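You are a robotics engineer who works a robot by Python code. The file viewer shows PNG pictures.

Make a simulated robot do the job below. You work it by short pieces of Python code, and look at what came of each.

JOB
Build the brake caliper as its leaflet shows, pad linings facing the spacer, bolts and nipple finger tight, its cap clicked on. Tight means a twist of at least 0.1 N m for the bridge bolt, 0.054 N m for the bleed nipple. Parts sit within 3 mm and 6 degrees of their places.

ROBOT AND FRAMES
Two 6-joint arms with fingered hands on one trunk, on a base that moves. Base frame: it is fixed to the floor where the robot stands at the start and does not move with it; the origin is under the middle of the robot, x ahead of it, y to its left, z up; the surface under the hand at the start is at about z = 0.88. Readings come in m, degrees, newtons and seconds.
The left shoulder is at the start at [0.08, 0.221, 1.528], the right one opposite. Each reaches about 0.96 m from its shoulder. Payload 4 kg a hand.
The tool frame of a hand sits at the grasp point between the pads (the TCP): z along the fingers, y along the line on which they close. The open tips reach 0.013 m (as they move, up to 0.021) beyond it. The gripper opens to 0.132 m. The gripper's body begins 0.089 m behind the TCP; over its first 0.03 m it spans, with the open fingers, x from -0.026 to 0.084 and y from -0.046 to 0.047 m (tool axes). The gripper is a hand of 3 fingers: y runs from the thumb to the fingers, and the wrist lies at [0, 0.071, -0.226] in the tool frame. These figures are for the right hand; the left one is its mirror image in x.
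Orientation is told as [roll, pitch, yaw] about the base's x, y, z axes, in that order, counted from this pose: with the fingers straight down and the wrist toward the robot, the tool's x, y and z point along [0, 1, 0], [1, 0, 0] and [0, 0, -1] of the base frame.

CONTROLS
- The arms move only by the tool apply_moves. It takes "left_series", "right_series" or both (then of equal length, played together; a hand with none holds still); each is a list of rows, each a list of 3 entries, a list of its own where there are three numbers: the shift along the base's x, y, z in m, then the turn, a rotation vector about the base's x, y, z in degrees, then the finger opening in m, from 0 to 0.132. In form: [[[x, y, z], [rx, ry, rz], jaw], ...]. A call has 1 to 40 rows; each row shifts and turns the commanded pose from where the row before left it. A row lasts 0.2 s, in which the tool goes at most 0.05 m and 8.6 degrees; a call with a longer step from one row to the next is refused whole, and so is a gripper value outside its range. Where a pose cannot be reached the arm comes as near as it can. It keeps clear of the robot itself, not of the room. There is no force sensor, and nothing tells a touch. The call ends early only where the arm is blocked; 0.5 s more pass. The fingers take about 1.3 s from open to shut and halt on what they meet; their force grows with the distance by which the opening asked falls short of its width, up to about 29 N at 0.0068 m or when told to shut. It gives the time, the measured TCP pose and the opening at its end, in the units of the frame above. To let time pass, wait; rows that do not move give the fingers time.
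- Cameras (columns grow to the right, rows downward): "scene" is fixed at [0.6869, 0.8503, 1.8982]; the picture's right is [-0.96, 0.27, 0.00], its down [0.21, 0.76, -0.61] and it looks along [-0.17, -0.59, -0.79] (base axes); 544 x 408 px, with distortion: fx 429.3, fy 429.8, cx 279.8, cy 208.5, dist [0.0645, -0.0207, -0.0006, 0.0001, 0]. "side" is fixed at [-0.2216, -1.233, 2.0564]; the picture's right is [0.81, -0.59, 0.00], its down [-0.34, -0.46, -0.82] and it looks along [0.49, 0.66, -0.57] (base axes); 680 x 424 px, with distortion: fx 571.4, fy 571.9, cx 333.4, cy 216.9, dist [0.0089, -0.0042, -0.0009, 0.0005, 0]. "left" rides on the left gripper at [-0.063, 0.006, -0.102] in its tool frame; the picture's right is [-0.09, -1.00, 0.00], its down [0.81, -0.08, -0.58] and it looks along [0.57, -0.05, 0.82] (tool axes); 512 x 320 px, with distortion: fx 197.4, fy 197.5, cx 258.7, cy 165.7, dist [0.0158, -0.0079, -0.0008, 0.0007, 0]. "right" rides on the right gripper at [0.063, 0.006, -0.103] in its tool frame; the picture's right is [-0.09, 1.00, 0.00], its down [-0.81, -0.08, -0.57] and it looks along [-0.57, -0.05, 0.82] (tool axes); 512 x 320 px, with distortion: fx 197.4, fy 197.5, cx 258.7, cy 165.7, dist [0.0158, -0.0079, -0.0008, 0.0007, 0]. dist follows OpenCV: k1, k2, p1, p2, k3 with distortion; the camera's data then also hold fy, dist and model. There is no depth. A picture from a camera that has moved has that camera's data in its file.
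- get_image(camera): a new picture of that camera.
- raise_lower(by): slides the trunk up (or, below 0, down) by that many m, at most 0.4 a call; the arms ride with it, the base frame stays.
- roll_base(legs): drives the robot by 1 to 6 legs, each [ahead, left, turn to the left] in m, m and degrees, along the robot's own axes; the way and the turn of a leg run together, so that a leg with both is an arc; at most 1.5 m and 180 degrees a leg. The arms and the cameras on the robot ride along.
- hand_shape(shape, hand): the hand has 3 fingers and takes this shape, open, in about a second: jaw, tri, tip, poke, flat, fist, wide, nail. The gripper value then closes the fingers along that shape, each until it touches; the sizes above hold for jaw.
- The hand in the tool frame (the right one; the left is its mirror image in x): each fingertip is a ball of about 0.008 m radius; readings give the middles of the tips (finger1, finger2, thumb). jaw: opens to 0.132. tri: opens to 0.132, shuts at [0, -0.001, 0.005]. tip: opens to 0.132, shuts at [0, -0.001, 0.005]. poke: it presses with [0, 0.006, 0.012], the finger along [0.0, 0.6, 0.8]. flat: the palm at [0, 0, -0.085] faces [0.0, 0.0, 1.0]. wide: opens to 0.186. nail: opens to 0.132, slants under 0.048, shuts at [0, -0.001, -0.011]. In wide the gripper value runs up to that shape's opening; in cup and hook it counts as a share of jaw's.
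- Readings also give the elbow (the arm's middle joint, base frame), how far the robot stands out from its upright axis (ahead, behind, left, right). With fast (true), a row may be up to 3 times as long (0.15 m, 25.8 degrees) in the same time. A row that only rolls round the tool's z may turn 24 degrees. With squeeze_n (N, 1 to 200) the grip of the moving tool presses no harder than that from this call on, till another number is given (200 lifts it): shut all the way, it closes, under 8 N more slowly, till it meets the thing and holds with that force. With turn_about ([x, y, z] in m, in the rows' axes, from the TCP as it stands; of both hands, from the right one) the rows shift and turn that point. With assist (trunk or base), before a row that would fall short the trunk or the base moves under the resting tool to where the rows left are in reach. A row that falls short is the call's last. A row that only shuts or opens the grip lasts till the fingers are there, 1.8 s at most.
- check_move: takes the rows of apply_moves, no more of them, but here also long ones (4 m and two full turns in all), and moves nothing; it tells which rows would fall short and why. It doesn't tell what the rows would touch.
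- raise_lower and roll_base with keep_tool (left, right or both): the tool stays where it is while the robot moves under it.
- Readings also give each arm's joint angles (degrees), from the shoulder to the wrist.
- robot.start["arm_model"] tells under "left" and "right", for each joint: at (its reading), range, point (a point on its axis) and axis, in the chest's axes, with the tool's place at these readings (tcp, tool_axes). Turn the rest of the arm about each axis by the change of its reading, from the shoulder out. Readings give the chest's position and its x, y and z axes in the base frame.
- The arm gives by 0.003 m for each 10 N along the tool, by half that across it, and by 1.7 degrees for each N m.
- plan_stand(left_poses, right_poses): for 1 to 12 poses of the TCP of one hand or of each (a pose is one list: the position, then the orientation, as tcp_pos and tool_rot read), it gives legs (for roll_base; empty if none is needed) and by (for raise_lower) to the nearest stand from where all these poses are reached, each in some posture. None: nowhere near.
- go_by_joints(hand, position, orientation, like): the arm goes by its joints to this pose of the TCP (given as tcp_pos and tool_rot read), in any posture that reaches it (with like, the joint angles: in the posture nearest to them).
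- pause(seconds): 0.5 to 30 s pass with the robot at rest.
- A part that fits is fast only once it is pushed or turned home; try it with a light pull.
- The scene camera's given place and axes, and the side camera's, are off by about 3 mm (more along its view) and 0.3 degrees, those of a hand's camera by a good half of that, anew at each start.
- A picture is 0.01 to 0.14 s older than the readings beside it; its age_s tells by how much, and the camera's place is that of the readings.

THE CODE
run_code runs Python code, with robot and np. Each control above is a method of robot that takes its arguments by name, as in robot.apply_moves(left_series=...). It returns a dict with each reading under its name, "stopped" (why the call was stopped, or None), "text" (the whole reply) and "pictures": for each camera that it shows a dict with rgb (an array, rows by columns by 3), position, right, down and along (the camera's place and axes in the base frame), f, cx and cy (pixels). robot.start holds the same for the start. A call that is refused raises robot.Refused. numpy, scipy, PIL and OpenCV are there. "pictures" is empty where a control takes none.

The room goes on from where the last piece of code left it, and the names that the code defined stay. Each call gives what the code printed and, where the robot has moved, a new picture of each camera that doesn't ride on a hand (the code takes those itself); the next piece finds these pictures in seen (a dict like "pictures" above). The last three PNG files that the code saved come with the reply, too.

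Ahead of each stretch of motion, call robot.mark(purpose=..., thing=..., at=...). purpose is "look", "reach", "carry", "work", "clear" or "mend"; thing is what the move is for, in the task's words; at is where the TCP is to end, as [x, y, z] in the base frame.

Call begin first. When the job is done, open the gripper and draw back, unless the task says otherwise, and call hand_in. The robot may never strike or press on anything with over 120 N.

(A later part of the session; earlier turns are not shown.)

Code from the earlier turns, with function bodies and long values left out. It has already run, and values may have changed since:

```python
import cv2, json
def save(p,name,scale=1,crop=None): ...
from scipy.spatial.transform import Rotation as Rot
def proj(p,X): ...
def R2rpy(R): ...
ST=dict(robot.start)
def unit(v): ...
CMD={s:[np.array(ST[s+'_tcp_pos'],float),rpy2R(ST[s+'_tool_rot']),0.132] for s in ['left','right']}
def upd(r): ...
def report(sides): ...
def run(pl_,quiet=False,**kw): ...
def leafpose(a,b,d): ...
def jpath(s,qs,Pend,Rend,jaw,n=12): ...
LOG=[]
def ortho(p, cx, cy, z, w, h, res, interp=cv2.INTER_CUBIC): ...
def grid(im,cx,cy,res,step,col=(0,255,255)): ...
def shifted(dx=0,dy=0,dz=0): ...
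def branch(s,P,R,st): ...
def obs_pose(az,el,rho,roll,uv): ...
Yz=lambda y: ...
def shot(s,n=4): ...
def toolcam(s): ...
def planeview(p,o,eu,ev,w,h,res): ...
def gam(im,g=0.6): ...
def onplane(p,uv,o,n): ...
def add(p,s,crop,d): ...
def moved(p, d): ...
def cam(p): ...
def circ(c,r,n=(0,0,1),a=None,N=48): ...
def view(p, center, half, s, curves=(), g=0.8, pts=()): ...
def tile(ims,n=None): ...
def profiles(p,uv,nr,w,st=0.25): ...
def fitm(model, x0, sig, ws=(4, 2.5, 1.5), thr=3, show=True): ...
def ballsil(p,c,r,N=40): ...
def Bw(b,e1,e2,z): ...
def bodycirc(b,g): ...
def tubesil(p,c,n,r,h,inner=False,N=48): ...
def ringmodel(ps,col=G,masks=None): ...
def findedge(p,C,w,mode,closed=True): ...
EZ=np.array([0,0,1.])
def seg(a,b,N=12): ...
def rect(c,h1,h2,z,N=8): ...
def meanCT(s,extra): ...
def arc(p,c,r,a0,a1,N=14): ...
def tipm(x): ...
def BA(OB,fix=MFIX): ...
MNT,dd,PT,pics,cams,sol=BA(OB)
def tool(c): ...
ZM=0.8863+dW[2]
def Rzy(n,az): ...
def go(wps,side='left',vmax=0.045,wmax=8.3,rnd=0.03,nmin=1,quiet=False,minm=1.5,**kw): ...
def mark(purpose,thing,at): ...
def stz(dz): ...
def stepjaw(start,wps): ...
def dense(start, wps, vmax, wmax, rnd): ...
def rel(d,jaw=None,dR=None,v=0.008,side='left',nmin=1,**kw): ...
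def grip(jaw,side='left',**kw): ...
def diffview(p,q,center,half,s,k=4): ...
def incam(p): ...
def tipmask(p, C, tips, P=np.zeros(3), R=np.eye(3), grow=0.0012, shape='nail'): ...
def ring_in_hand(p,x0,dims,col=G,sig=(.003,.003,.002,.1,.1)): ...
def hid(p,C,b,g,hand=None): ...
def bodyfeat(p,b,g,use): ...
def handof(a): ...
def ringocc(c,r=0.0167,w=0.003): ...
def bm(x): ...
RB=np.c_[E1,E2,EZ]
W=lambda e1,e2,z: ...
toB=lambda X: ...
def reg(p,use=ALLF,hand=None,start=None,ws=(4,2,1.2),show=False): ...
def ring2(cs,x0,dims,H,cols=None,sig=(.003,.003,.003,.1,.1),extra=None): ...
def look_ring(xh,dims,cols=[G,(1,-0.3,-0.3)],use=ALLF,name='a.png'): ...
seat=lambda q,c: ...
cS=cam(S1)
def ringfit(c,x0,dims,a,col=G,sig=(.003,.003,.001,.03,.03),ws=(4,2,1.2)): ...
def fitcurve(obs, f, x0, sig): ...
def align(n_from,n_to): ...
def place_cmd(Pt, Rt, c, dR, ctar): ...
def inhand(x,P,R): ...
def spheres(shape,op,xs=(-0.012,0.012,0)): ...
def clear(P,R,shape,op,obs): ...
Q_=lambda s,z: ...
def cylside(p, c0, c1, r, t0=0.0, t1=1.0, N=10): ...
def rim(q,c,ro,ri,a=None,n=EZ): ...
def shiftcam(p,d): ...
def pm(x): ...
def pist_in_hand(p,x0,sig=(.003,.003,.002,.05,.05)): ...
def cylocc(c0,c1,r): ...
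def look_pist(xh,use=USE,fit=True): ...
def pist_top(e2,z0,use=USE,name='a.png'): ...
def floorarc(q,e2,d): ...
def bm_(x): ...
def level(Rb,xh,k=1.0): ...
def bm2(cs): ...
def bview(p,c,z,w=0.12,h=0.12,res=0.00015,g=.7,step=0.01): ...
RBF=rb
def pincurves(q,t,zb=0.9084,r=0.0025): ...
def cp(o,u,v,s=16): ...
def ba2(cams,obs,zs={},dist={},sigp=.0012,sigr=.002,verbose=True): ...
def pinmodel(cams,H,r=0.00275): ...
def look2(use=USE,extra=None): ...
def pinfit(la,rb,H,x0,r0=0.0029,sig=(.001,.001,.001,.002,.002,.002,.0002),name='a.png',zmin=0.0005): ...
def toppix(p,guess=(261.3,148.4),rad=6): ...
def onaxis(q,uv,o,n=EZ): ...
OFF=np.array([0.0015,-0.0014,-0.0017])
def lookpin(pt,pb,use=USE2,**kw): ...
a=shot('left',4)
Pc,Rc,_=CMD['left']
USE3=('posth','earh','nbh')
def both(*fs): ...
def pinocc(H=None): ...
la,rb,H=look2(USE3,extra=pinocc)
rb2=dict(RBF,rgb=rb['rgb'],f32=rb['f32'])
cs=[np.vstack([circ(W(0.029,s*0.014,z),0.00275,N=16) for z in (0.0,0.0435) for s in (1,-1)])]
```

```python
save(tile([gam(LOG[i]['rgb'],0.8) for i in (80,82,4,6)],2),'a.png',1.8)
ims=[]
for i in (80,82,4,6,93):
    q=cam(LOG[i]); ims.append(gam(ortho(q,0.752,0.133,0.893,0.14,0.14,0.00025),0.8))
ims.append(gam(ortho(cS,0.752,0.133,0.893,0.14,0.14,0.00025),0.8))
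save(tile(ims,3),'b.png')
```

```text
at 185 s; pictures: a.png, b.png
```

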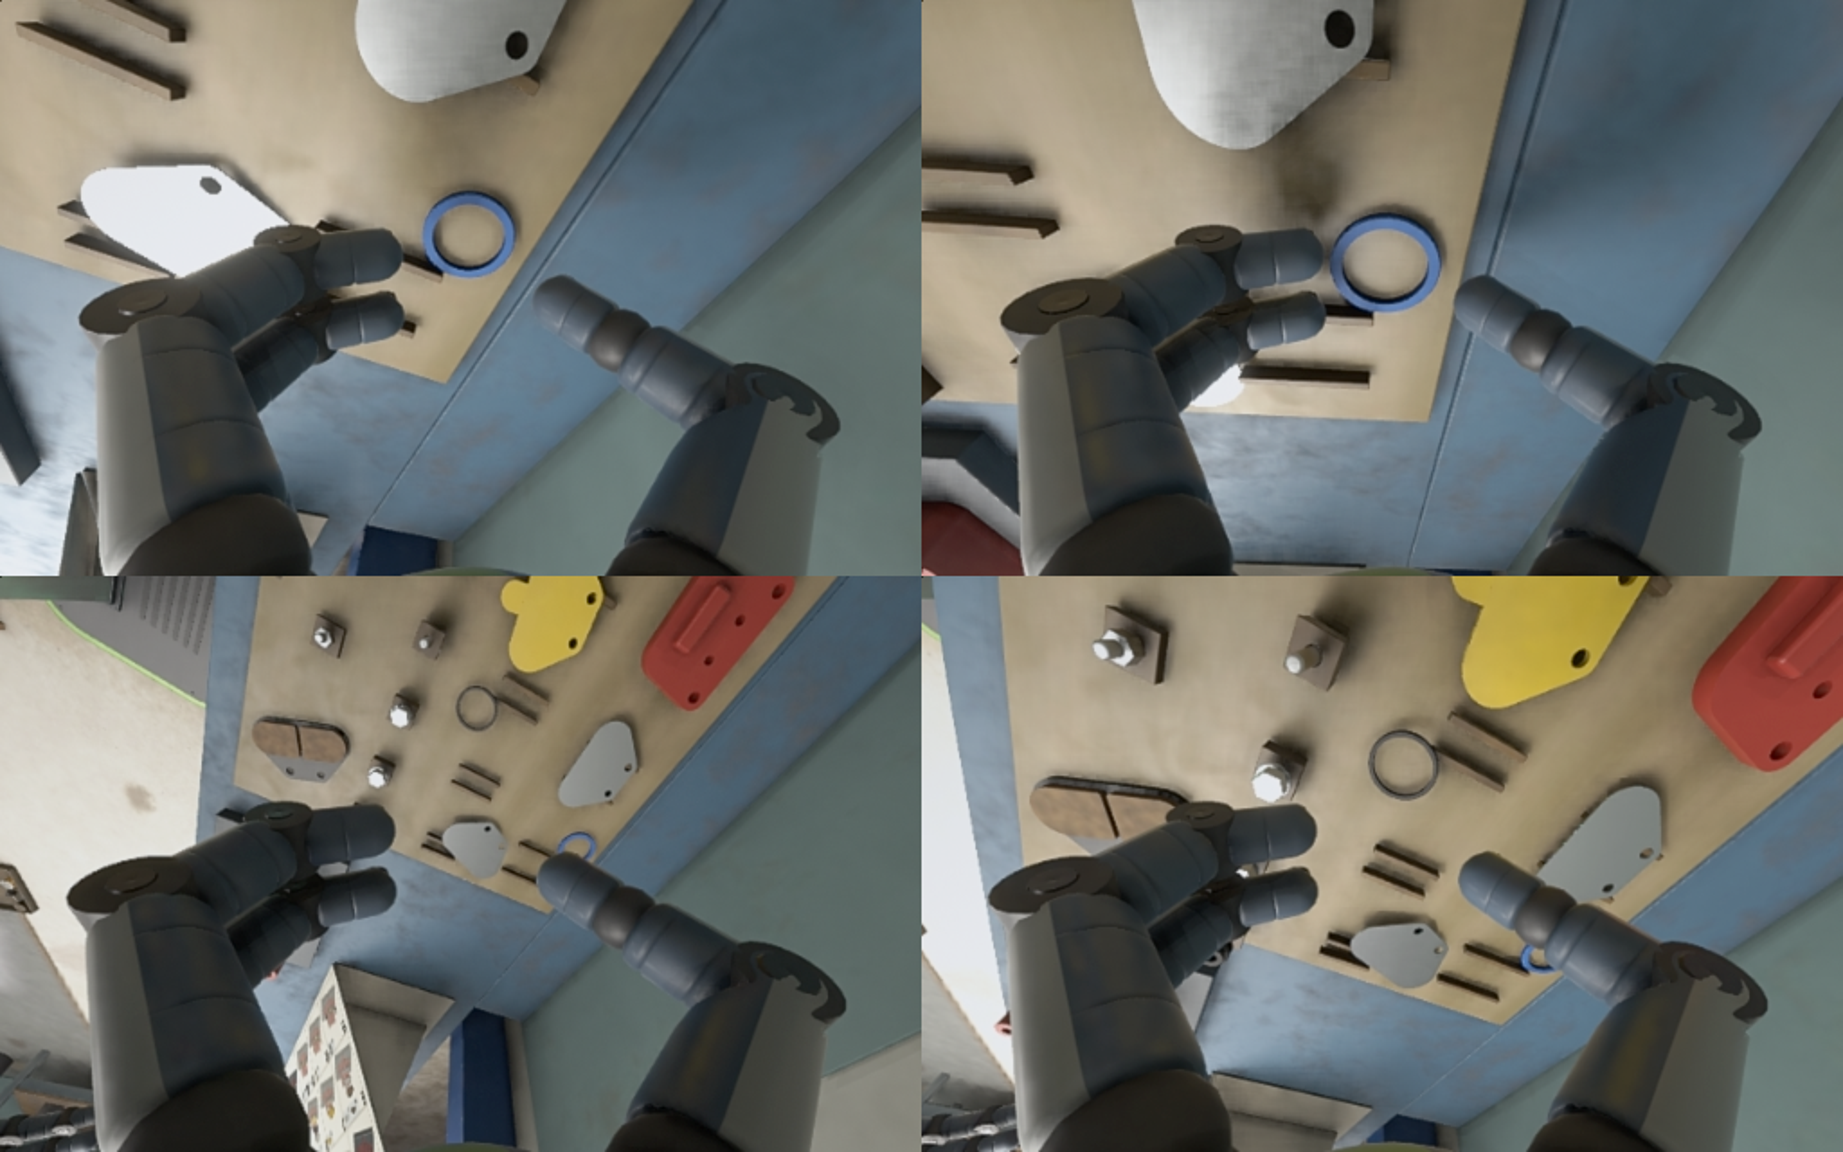

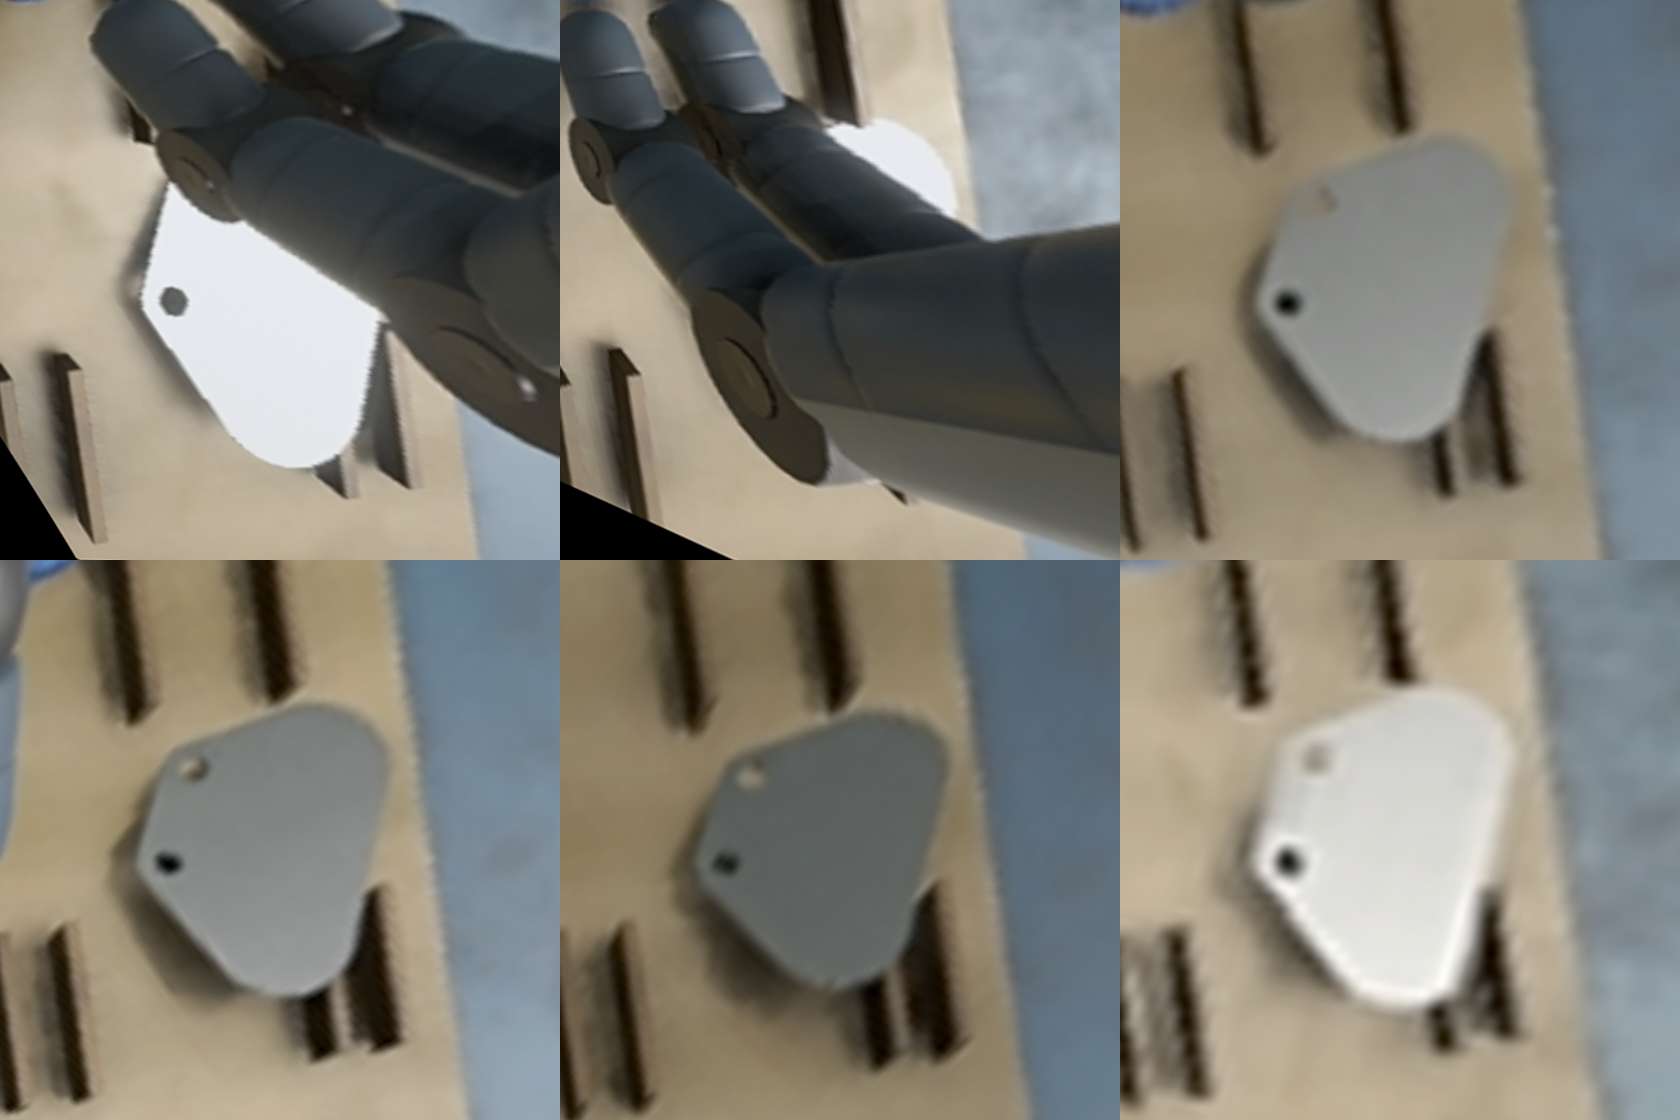

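```python
def outline(sh,N=(14,8,10,8)):
    # plate frame: e1 toward the holes, e2 along; sh=(end radius, circle centre e2, circle centre e1, back edge e1, back half width)
    r,b,e0,c,w=sh; K=np.array([c,w]); O=np.array([e0,b]); d=K-O; L=np.linalg.norm(d); at=np.arctan2(d[1],d[0])+np.arccos(r/L)
    an=np.linspace(np.pi,at,N[0]); arc=O+r*np.c_[np.cos(an),np.sin(an)]
    fr=np.c_[np.full(N[1],e0-r),np.linspace(0,b,N[1]+1)[:-1]+b/N[1]/2]
    sl=arc[-1]+np.outer(np.linspace(0.08,0.92,N[2]),K-arc[-1]); bk=np.c_[np.full(N[3]//2,c),np.linspace(w*0.88,w*0.12,N[3]//2)]
    h=np.vstack([fr,arc,sl,bk]); h=np.vstack([h,h[::-1]*[1,-1]]); return np.c_[h,np.zeros(len(h))]
def ppose(x):
    # x=(origin xyz, yaw deg, tilt x, tilt y) -> origin, axes (columns e1,e2,n)
    n=unit([x[4],x[5],1]); e=np.array([np.cos(np.radians(x[3])),np.sin(np.radians(x[3])),0]); e=unit(e-EZ*(e@n)/n[2]); return np.array(x[:3]),np.c_[e,np.cross(n,e),n]
def handmask(q,C,p,grow=0.0015,PR=None):
    P,R=PR if PR is not None else tool(q); S=spheres(p['shape'],p['open']); X=P+S[:,:3]@R.T
    o=q['position']; d=C-o; L=np.linalg.norm(d,axis=1); d=d/L[:,None]; s=d@(X-o).T
    dist=np.sqrt(np.maximum(np.sum((X-o)**2,1)[None]-s*s,0)); return ~((dist<S[None,:,3]+grow)&(s<L[:,None]+0.004)).any(1)
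def holes(o,A_,rh,N=16,z=0): return [circ(o+A_@[0.029,s*0.014,z],rh,A_[:,2],N=N) for s in (1,-1)]
def fromholes(ha,hb,yaw,tilt=(0,0)):
    o,A_=ppose([0,0,0,yaw,*tilt]); return np.r_[(np.array(ha)+hb)/2-A_[:,0]*0.029,yaw,tilt]
SH=np.array([0.019,0.0215,0.0,0.0355,0.0185])
xs2=fromholes(PT['s2a'],PT['s2b'],8.5); xs1=fromholes(PT['s1a'],PT['s1b'],70,(0.2,0.05))
ims=[]
for xs,ids in ((xs2,(4,6,80,115)),(xs1,(4,6,80,115))):
    o,A_=ppose(xs)
    for i in ids:
        q=cam(LOG[i]); C=o+outline(SH)@A_.T; hw=int(np.ptp(proj(q,C),axis=0).max()/2+8); hw=min(hw,70); im=view(q,o+A_[:,0]*0.008,hw,max(1,int(220/hw)),[C[handmask(q,C,LOG[i])],np.vstack(holes(o,A_,0.0033))]); ims.append(im)
save(tile(ims,4),'a.png')
```

```text
at 185 s; pictures: a.png
```

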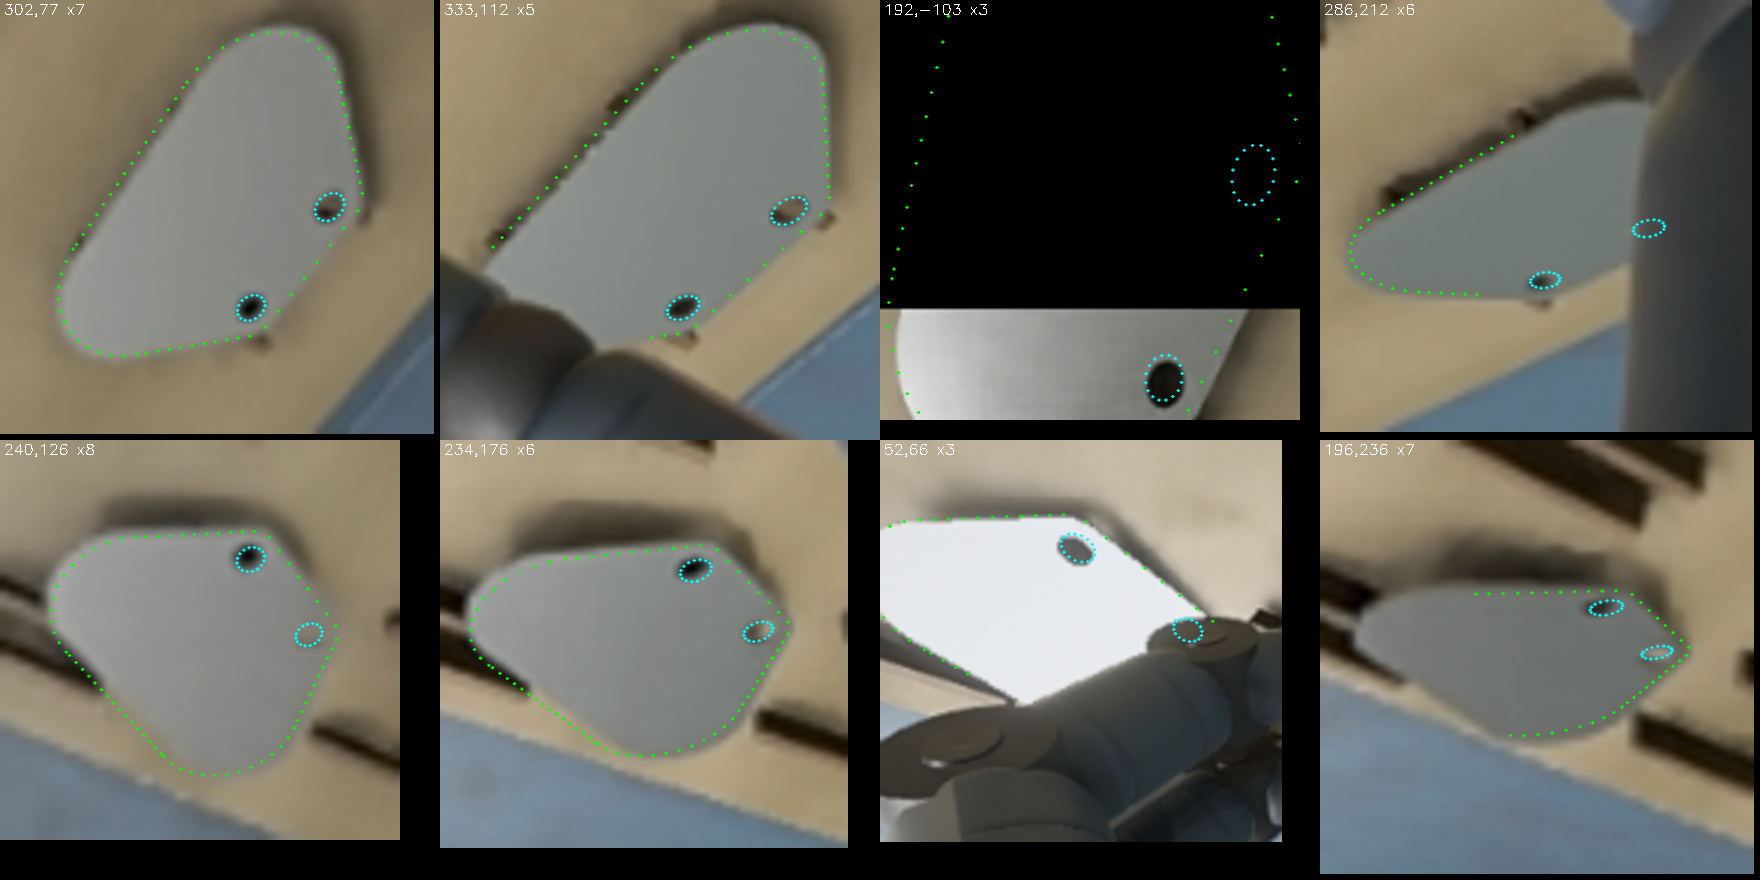

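```python
ids=[4,6,80,82,93,95,115]; QS=[cam(LOG[i]) for i in ids]
use_={0:(0,1),1:(0,1),2:(0,1),3:(1,),4:(0,),5:(0,),6:(0,1)}
def mk_model(xs0):
    masks={}
    def m(x):
        sh=x[:5]; rh=x[5]; ps=[x[6:12],x[12:18]]; out=[]
        for k,q0 in enumerate(QS):
            q=moved(q0,x[18+6*k:24+6*k])
            for j in use_[k]:
                o,A_=ppose(ps[j]); Cs=[o+outline(sh)@A_.T]+holes(o,A_,rh)
                for n_,C in enumerate(Cs):
                    if (k,j,n_) not in masks: masks[k,j,n_]=handmask(q0,C,LOG[ids[k]],grow=0.002)
                    out.append((q,C,'any',True,masks[k,j,n_]))
        return out
    return m
x0=np.r_[SH,0.0033,xs1,xs2,np.zeros(6*len(ids))]
sig=np.r_[[.002]*5,.0005,[.002,.002,.002,3,.05,.05],[.002,.002,.0005,3,.005,.005],([.001]*3+[.002]*3)*len(ids)]
m=mk_model(x0); x,E=fitm(m,x0,sig,ws=(3,2,1.2),show=False)
print('shape',x[:6]*1e3); print('shim1',x[6:12]); print('shim2',x[12:18]); print((x[18:].reshape(-1,6)*1e3).round(1))
SH=x[:5].copy(); xs1=x[6:12].copy(); xs2=x[12:18].copy(); M=m(x); ims=[]
for k in range(0,len(M),3):
    q,C=M[k][:2]; uv=proj(q,C[M[k][4]]); uv=uv[(uv[:,1]>0)]; hw=min(int(np.ptp(uv,axis=0).max()/2+8),70)
    ims.append(view(q,(uv.max(0)+uv.min(0))/2,hw,max(1,int(215/hw)),[np.vstack([z[1][z[4]] for z in M[k:k+3]])]))
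save(tile(ims,4),'a.png')
o,A_=ppose(xs1); C=o+outline(SH)@A_.T; print('shim1 z range',C[:,2].min(),C[:,2].max())
```

```text
shape [17.1736 25.071  -0.1162 36.5391 17.6937  3.4063]
shim1 [ 0.7507  0.1286  0.894  72.094   0.1538  0.0583]
shim2 [ 0.7861  0.2686  0.8963  8.518  -0.0016 -0.0004]
[[-0.5  0.2 -0.8 -1.2  0.9 -0. ]
 [-0.   0.  -0.4 -1.1 -0.3 -0.1]
 [-0.1 -0.7 -0.   0.5  0.6  0.9]
 [-0.1 -0.4  0.5  0.2  0.2 -0.5]
 [-0.2  0.8  0.3 -0.2 -0.8  0.2]
 [ 0.1  0.4  0.2  0.  -0.3 -0.1]
 [ 0.9 -0.1 -0.7  1.4 -0.1  0. ]]
shim1 z range 0.8880805956367916 0.9000019938981916
at 185 s; pictures: a.png
```

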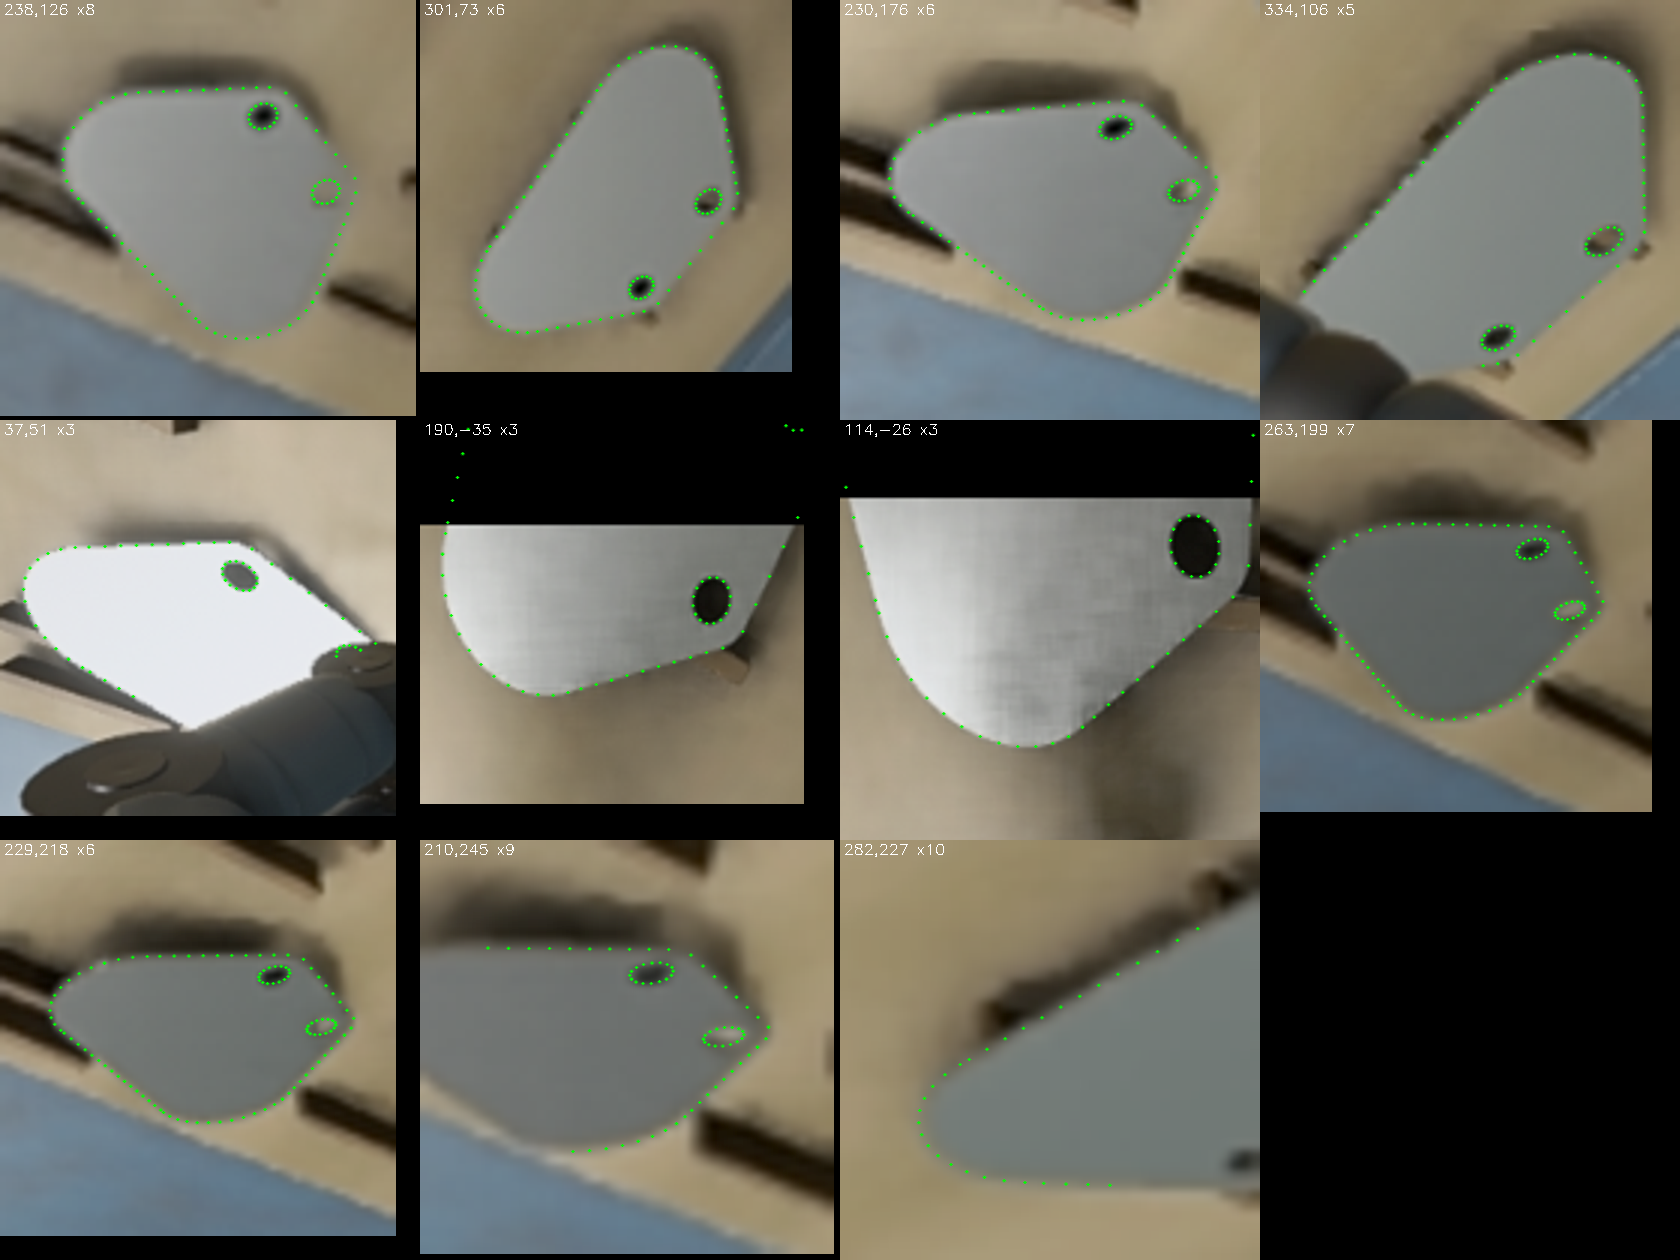

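```python
seen_=set()
for p in LOG:
    k=(p['side'],p['shape'],round(p['open'],3))
    if p['side']=='left' and k not in seen_ and p['open']>0.035: seen_.add(k); print(p['i'],k,p['tips'])
import re
txt=robot.start['text']; i=txt.find('nail'); print(len(txt), txt[:1500])
for yaw in (-171.5,-168,-165,-160):
    P=ppose(xs2)[0]+Yz(yaw)@[0,-0.0097,-0.005]
    print(yaw,[ (dz,round(branch('left',P,Yz(yaw),stz(dz))[0],1),round(branch('left',P+EZ*0.05,Yz(yaw),stz(dz))[0],1)) for dz in (-0.1,-0.05,0,0.05,0.1)], branch('left',P,Yz(yaw),ST)[1].round())
```

```text
2 ('left', 'nail', 0.044) [[-0.0122, 0.0309, -0.0104], [0.0121, 0.0307, -0.0109], [-0.0001, -0.0313, -0.0114]]
12 ('left', 'nail', 0.037) [[-0.0124, 0.0268, -0.0103], [0.012, 0.026, -0.0102], [-0.001, -0.0275, -0.0119]]
24 ('left', 'nail', 0.038) [[-0.0122, 0.0268, -0.0102], [0.0122, 0.0269, -0.0109], [-0.0007, -0.0281, -0.0121]]
46 ('left', 'jaw', 0.132) [[-0.012, 0.0734, 0.0065], [0.0124, 0.0729, 0.0049], [0.0003, -0.0728, 0.0049]]
48 ('left', 'jaw', 0.049) [[-0.0118, 0.0334, 0.0061], [0.0117, 0.0328, 0.0058], [-0.0005, -0.0355, 0.0046]]
59 ('left', 'jaw', 0.042) [[-0.0121, 0.0296, 0.0064], [0.0119, 0.0292, 0.0063], [0.0004, -0.0305, 0.0046]]
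70 ('left', 'nail', 0.04) [[-0.0123, 0.0281, -0.0107], [0.0119, 0.0281, -0.0105], [-0.0003, -0.0285, -0.0119]]
93 ('left', 'jaw', 0.13) [[-0.0125, 0.0714, 0.0056], [0.0119, 0.0705, 0.0062], [0.0, -0.0742, 0.0044]]
880 time: 0.0
left_tcp_pos: [0.3099, 0.7183, 0.9955]
left_tool_rot: [-0.1, 0.0, 0.0]
left_opening: 0.1318
left_shape: jaw
left_fingertips: [[-0.0124, 0.0745, 0.0055], [0.0114, 0.0734, 0.0057], [-0.0003, -0.0744, 0.0045]]
left_joint angles: [59.0, 32.6, 0.0, 62.0, -36.7, -113.0, -68.1]
left_elbow: [0.2008, 0.4215, 1.2343]
right_tcp_pos: [0.6238, -0.0247, 0.9852]
right_tool_rot: [-0.1, 0.1, 0.0]
right_opening: 0.132
right_shape: jaw
right_fingertips: [[0.0126, 0.0741, 0.0049], [-0.012, 0.0737, 0.0041], [-0.0003, -0.0754, 0.0027]]
right_joint angles: [-17.6, 51.2, 0.0, 26.6, 12.5, -115.8, 19.1]
right_elbow: [0.3805, -0.1265, 1.3231]
trunk travel left (down, up): [-0.781, 0.059]
robot x, y, heading: [-0.0015, -0.0, -0.1]
stands out: [0.758, 0.29, 0.77, 0.308]
chest position: [0.0037, 0.0031, 1.5287]
chest axes: [[1.0, 0.0, -0.0029], [0.0, 1.0, -0.0019], [0.0029, 0.0019, 1.0]]
-171.5 [(-0.1, np.float64(-3.6), np.float64(-4.0)), (-0.05, np.float64(-3.2), np.float64(-3.6)), (0, np.float64(-2.7), np.float64(-3.2)), (0.05, np.float64(-2.0), np.float64(-2.7)), (0.1, np.float64(-0.8), np.float64(-2.0))] [   4.   35.    0.   61.   -3.  -57. -175.]
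-168 [(-0.1, np.float64(0.1), np.float64(-0.5)), (-0.05, np.float64(0.9), np.float64(0.1)), (0, np.float64(1.9), np.float64(0.9)), (0.05, np.float64(3.2), np.float64(1.9)), (0.1, np.float64(5.5), np.float64(3.2))] [   4.   35.    0.   61.   -6.  -57. -170.]
-165 [(-0.1, np.float64(3.4), np.float64(2.5)), (-0.05, np.float64(4.4), np.float64(3.4)), (0, np.float64(5.8), np.float64(4.4)), (0.05, np.float64(7.6), np.float64(5.8)), (0.1, np.float64(10.9), np.float64(7.6))] [   3.   35.    0.   61.   -9.  -57. -166.]
-160 [(-0.1, np.float64(8.7), np.float64(7.4)), (-0.05, np.float64(10.2), np.float64(8.7)), (0, np.float64(12.2), np.float64(10.2)), (0.05, np.float64(14.8), np.float64(12.2)), (0.1, np.float64(19.5), np.float64(14.8))] [   3.   35.    0.   61.  -13.  -58. -160.]
at 185 s; pictures: none, as the robot has not moved
```

```python
def ptool(xs,e1,e2,ytool,ztool):
    # tool pose with y along -e1 and plate point (e1,e2,top) at tool (0,ytool,ztool)
    o,A_=ppose(xs); R=np.c_[-A_[:,1],-A_[:,0],-A_[:,2]]; return o+A_@[e1,e2,0]-R@[0,ytool,ztool],R
Pg,Rg=ptool(xs1,0.0097,0.002,-0.0015,-0.004); print(Pg,R2rpy(Rg),np.linalg.det(Rg))
for dz in (0,0.05,0.1,0.17):
    Pp,Rp=ptool(np.r_[W(0,0,0.008),8.39,0,0],0.0097,0.002,-0.0015,-0.003)
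    print(dz,[round(branch('left',Pg+EZ*h,Rg,stz(dz))[0],1) for h in (0,0.02,0.07)],branch('left',Pg,Rg,stz(dz))[1].round(),[round(branch('left',Pp+EZ*h,Rp,stz(dz))[0],1) for h in (0,0.04,0.07)])
```

```text
[0.7507 0.1368 0.8895] [  -7.2789   -5.8683 -107.906 ] 1.0
0 [np.float64(26.9), np.float64(23.4), np.float64(16.1)] [-12.  48.   0.  37. -35. -88. -97.] [np.float64(32.7), np.float64(27.3), np.float64(23.3)]
0.05 [-99, np.float64(22.5), np.float64(23.4)] [0. 0. 0. 0. 0. 0. 0.] [np.float64(37.2), np.float64(34.1), np.float64(30.0)]
0.1 [-99, -99, np.float64(22.5)] [0. 0. 0. 0. 0. 0. 0.] [np.float64(41.3), np.float64(38.0), np.float64(35.7)]
0.17 [-99, -99, -99] [0. 0. 0. 0. 0. 0. 0.] [np.float64(48.4), np.float64(44.1), np.float64(41.3)]
at 185 s; pictures: none, as the robot has not moved
```

```python
Pc,Rc,_=CMD['left']; nS=-Rg[:,2]; Ph=Pg+nS*0.055+OFF
mark('reach','shim',Pg)
go([(Pc+[0.01,0.02,0.012],Rc,0.06),(Ph+[-0.02,-0.04,0.045],Rg,0.1),(Ph,Rg,0.1)],rnd=0.03)
r=robot.hand_shape(shape='nail',hand='left'); upd(r); CMD['left'][2]=0.132
s1=shot('left',8); save(s1,'a.png',3); b=shot('right',8); RBF2=reg(b,USE3,hand=None); print(np.linalg.norm(RBF2['position']-RBF['position']))
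print(s1['tips'])
```

```text
left pos [0.7582 0.1378 0.9413] rot [-7.1, -5.8, -107.7] err mm [-2.4 -0.7 -0.8] deg [ 0.  -0.2  0.2] open 0.0985 q [-12.2, 46.7, 0.0, 48.1, -34.9, -96.3, -101.8] t 187.7
0.0007712640311348177
[[-0.0118, 0.0741, 0.0053], [0.0118, 0.0733, 0.0059], [-0.0006, -0.0751, 0.0045]]
at 189 s; pictures: scene, side, a.png
```

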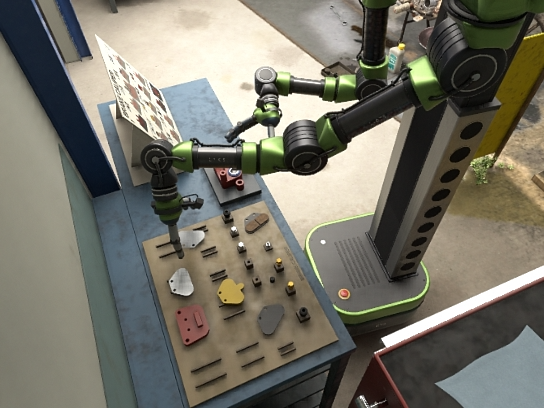

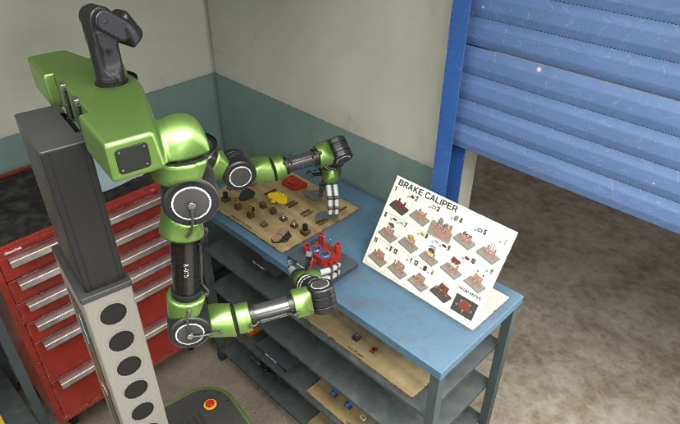

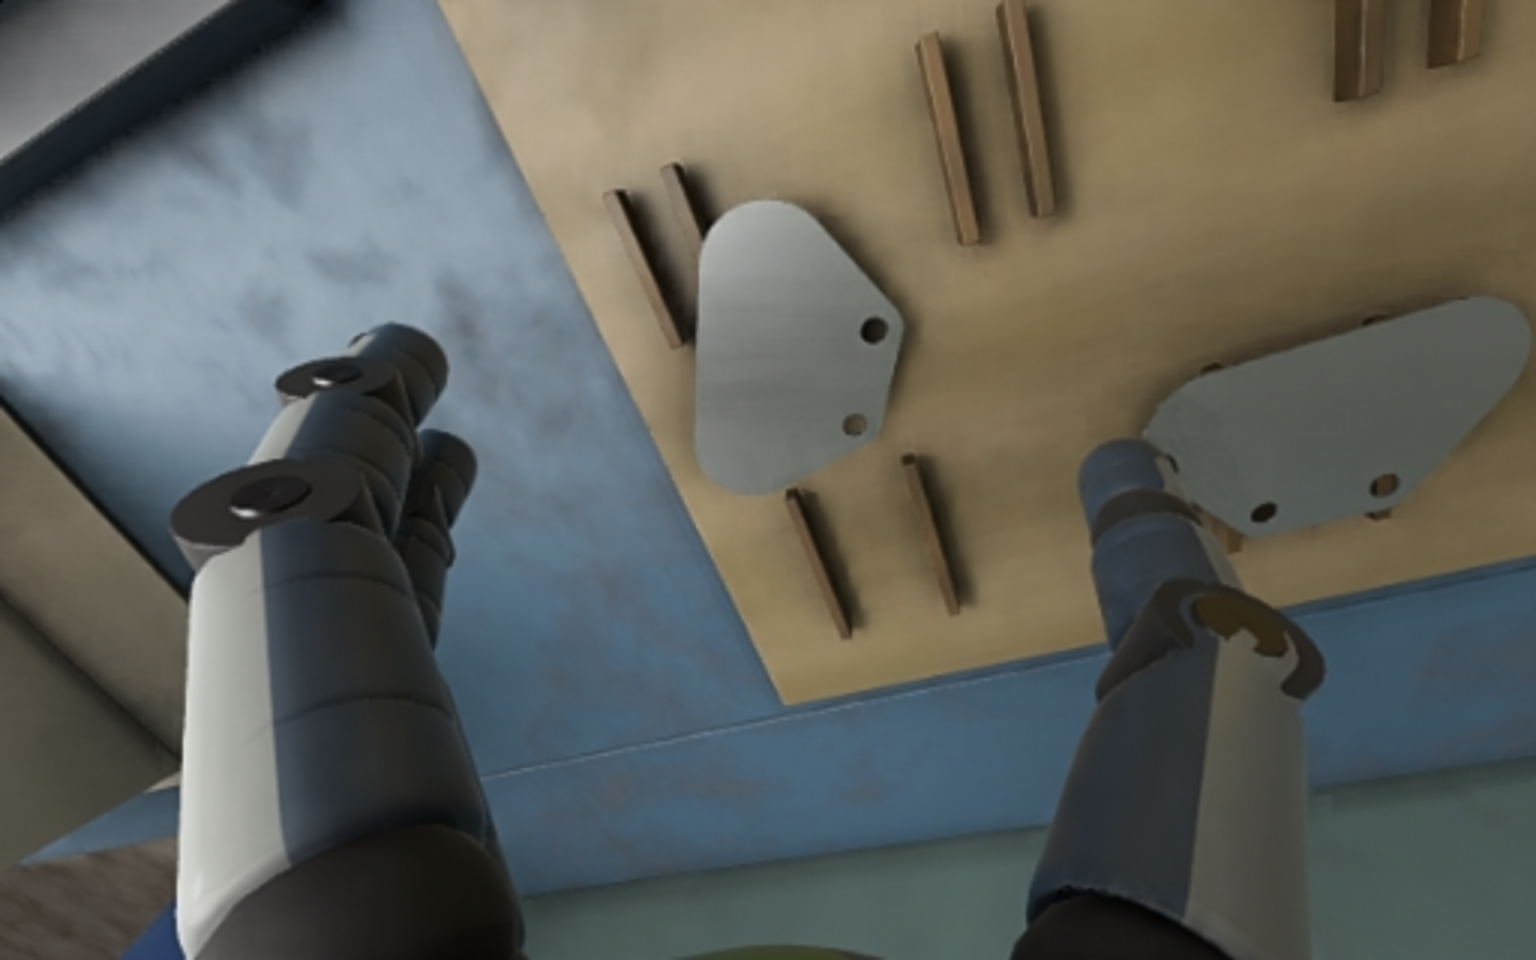

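```python
RH=0.0034
def platecurves(xs,sh=None,rh=None,z=0):
    o,A_=ppose(xs); return [o+A_[:,2]*z+outline(SH if sh is None else sh)@A_.T]+holes(o,A_,rh or RH,z=z)
def regplates(p,poses,sig=(.0015,)*3+(.002,)*3,ws=(4,2,1.2),show=True):
    q0=cam(p); Cs=[C for xs in poses for C in platecurves(xs)]; mk=[handmask(q0,C,p,grow=0.002) for C in Cs]
    x,E=fitm(lambda x:(lambda q:[(q,C,'any',True,k) for C,k in zip(Cs,mk)])(moved(q0,x)),np.zeros(6),sig,ws=ws,show=show)
    q=moved(q0,x); q['feat']=np.vstack([C[k] for C,k in zip(Cs,mk)]); print('corr',x*1e3); return q
qs1=regplates(s1,[xs1,xs2]); Pt,Rt=tool(qs1); print(Pt,CMD['left'][0]-Pt)
def pview(q,xs,z,w=0.11,h=0.11,res=0.000125,g=0.7,flat=True):
    o,A_=ppose(xs); e1=unit(A_[:,0]*[1,1,0]) if flat else A_[:,0]; n=EZ if flat else A_[:,2]; e2=np.cross(n,e1); c=np.r_[o[:2],z] if flat else o+n*z
    im=gam(planeview(q,c,-e2,e1,w,h,res),g); ny,nx=im.shape[:2]
    for i in range(-9,10):
        for k in range(-9,10): cv2.drawMarker(im,(int(round(nx/2+i*.01/res)),int(round(ny/2+k*.01/res))),(255,0,0) if i==0 or k==0 else (0,255,255),cv2.MARKER_CROSS,7,1)
    for u in outline(SH): cv2.circle(im,(int(round(nx/2-u[1]/res)),int(round(ny/2-u[0]/res))),2,(0,255,0),-1)
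    return im
save(tile([pview(qs1,xs1,ZM+0.008),pview(qs1,xs2,ZM+0.008)]),'a.png')
save(view(qs1,(255,115),(75,60),8,[qs1['feat']]),'b.png')
```

```text
n 189 median px 0.12 sd [0.0004 0.0008 0.0004 0.0043 0.0023 0.0014]
corr [-0.6383 -0.9207 -0.4819 -1.0089  0.1811  0.804 ]
[0.7582 0.137  0.9428] [ 0.0024  0.0015 -0.0007]
at 189 s; pictures: a.png, b.png
```

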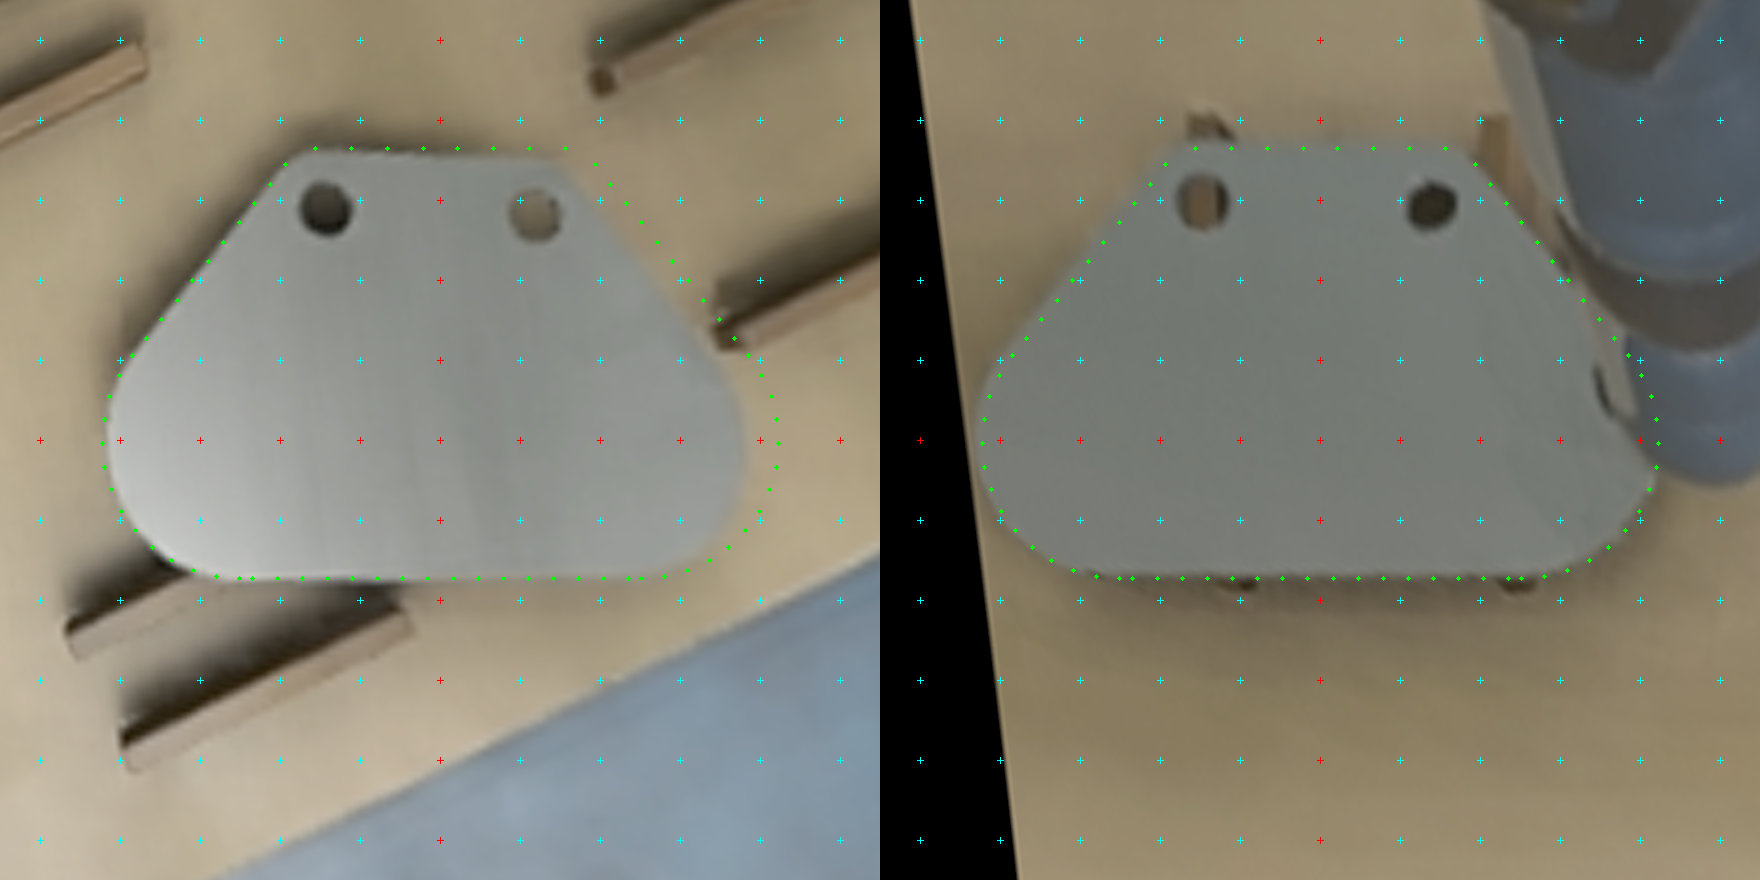

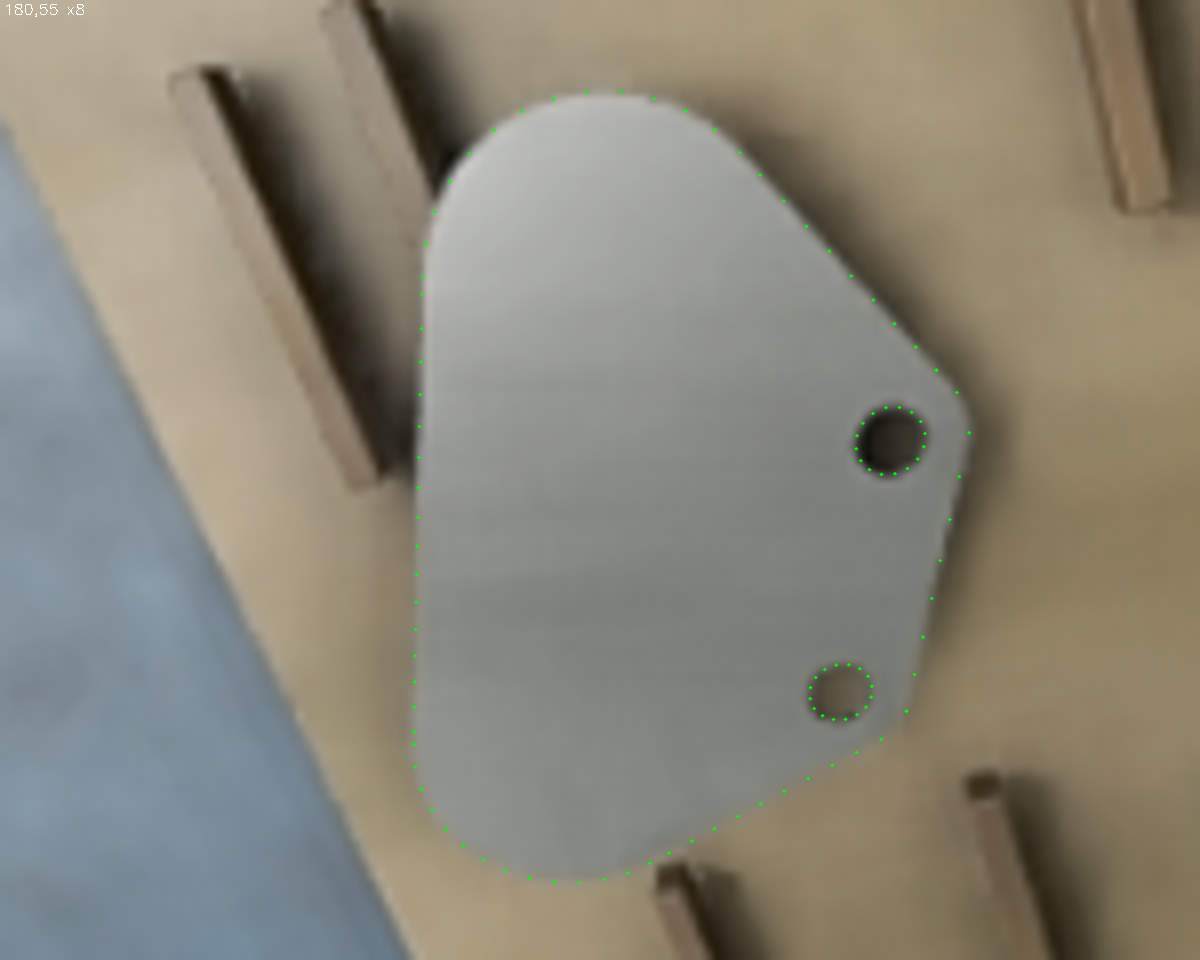

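```python
Pg,Rg=ptool(xs1,-0.0173,0.003,0.0265,-0.0048)
Pn=CMD['left'][0]+(Pg+nS*0.008-Pt); Rn=Rg@Rt.T@CMD['left'][1]
go([(Pn+nS*0.015,Rn,0.046,0.008),(Pn,Rn,0.046,0.006)],rnd=0.005)
s2=shot('left',8); qs2=regplates(s2,[xs1]); Pt,Rt=tool(qs2); print(s2['tips'],s2['open'])
o,A_=ppose(xs1); print('front edge point in tool',Rt.T@(o+A_@[-0.0173,0.003,0]-Pt)*1e3,'axes',Rot.from_matrix(Rt.T@Rg).as_rotvec(degrees=True))
def nails(tips,P,R,shape='nail'):
    o=[]
    for i,t in enumerate(tips):
        c=np.array(t)+([0,-0.0032,0.0093] if i<2 else [0,0.001,0.01]); o.append(seg(P+R@(c-[0.006,0,0]),P+R@(c+[0.006,0,0]),5))
    return np.vstack(o)
save(view(qs2,(258,150),(100,75),7,[qs2['feat'],nails(s2['tips'],Pt,Rt)],g=0.6),'a.png')
```

```text
left pos [0.7518 0.1402 0.8972] rot [-7.4, -5.9, -108.0] err mm [-1.8  0.3  1.3] deg [-0.   0.   0.2] open 0.0414 q [-12.1, 46.2, 0.0, 41.4, -34.6, -90.3, -98.2] t 191.1
n 81 median px 0.13 sd [0.0005 0.0005 0.0003 0.0037 0.0038 0.0035]
corr [-0.0271 -0.64    0.0627 -0.1948 -0.3931  0.3509]
[[-0.0123, 0.0301, -0.0098], [0.0116, 0.0306, -0.0107], [-0.0005, -0.0307, -0.0105]] 0.0414
front edge point in tool [ 0.0268 27.9078  3.1401] axes [-0.0208  0.0966 -0.0728]
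at 191 s; pictures: scene, side, a.png
```

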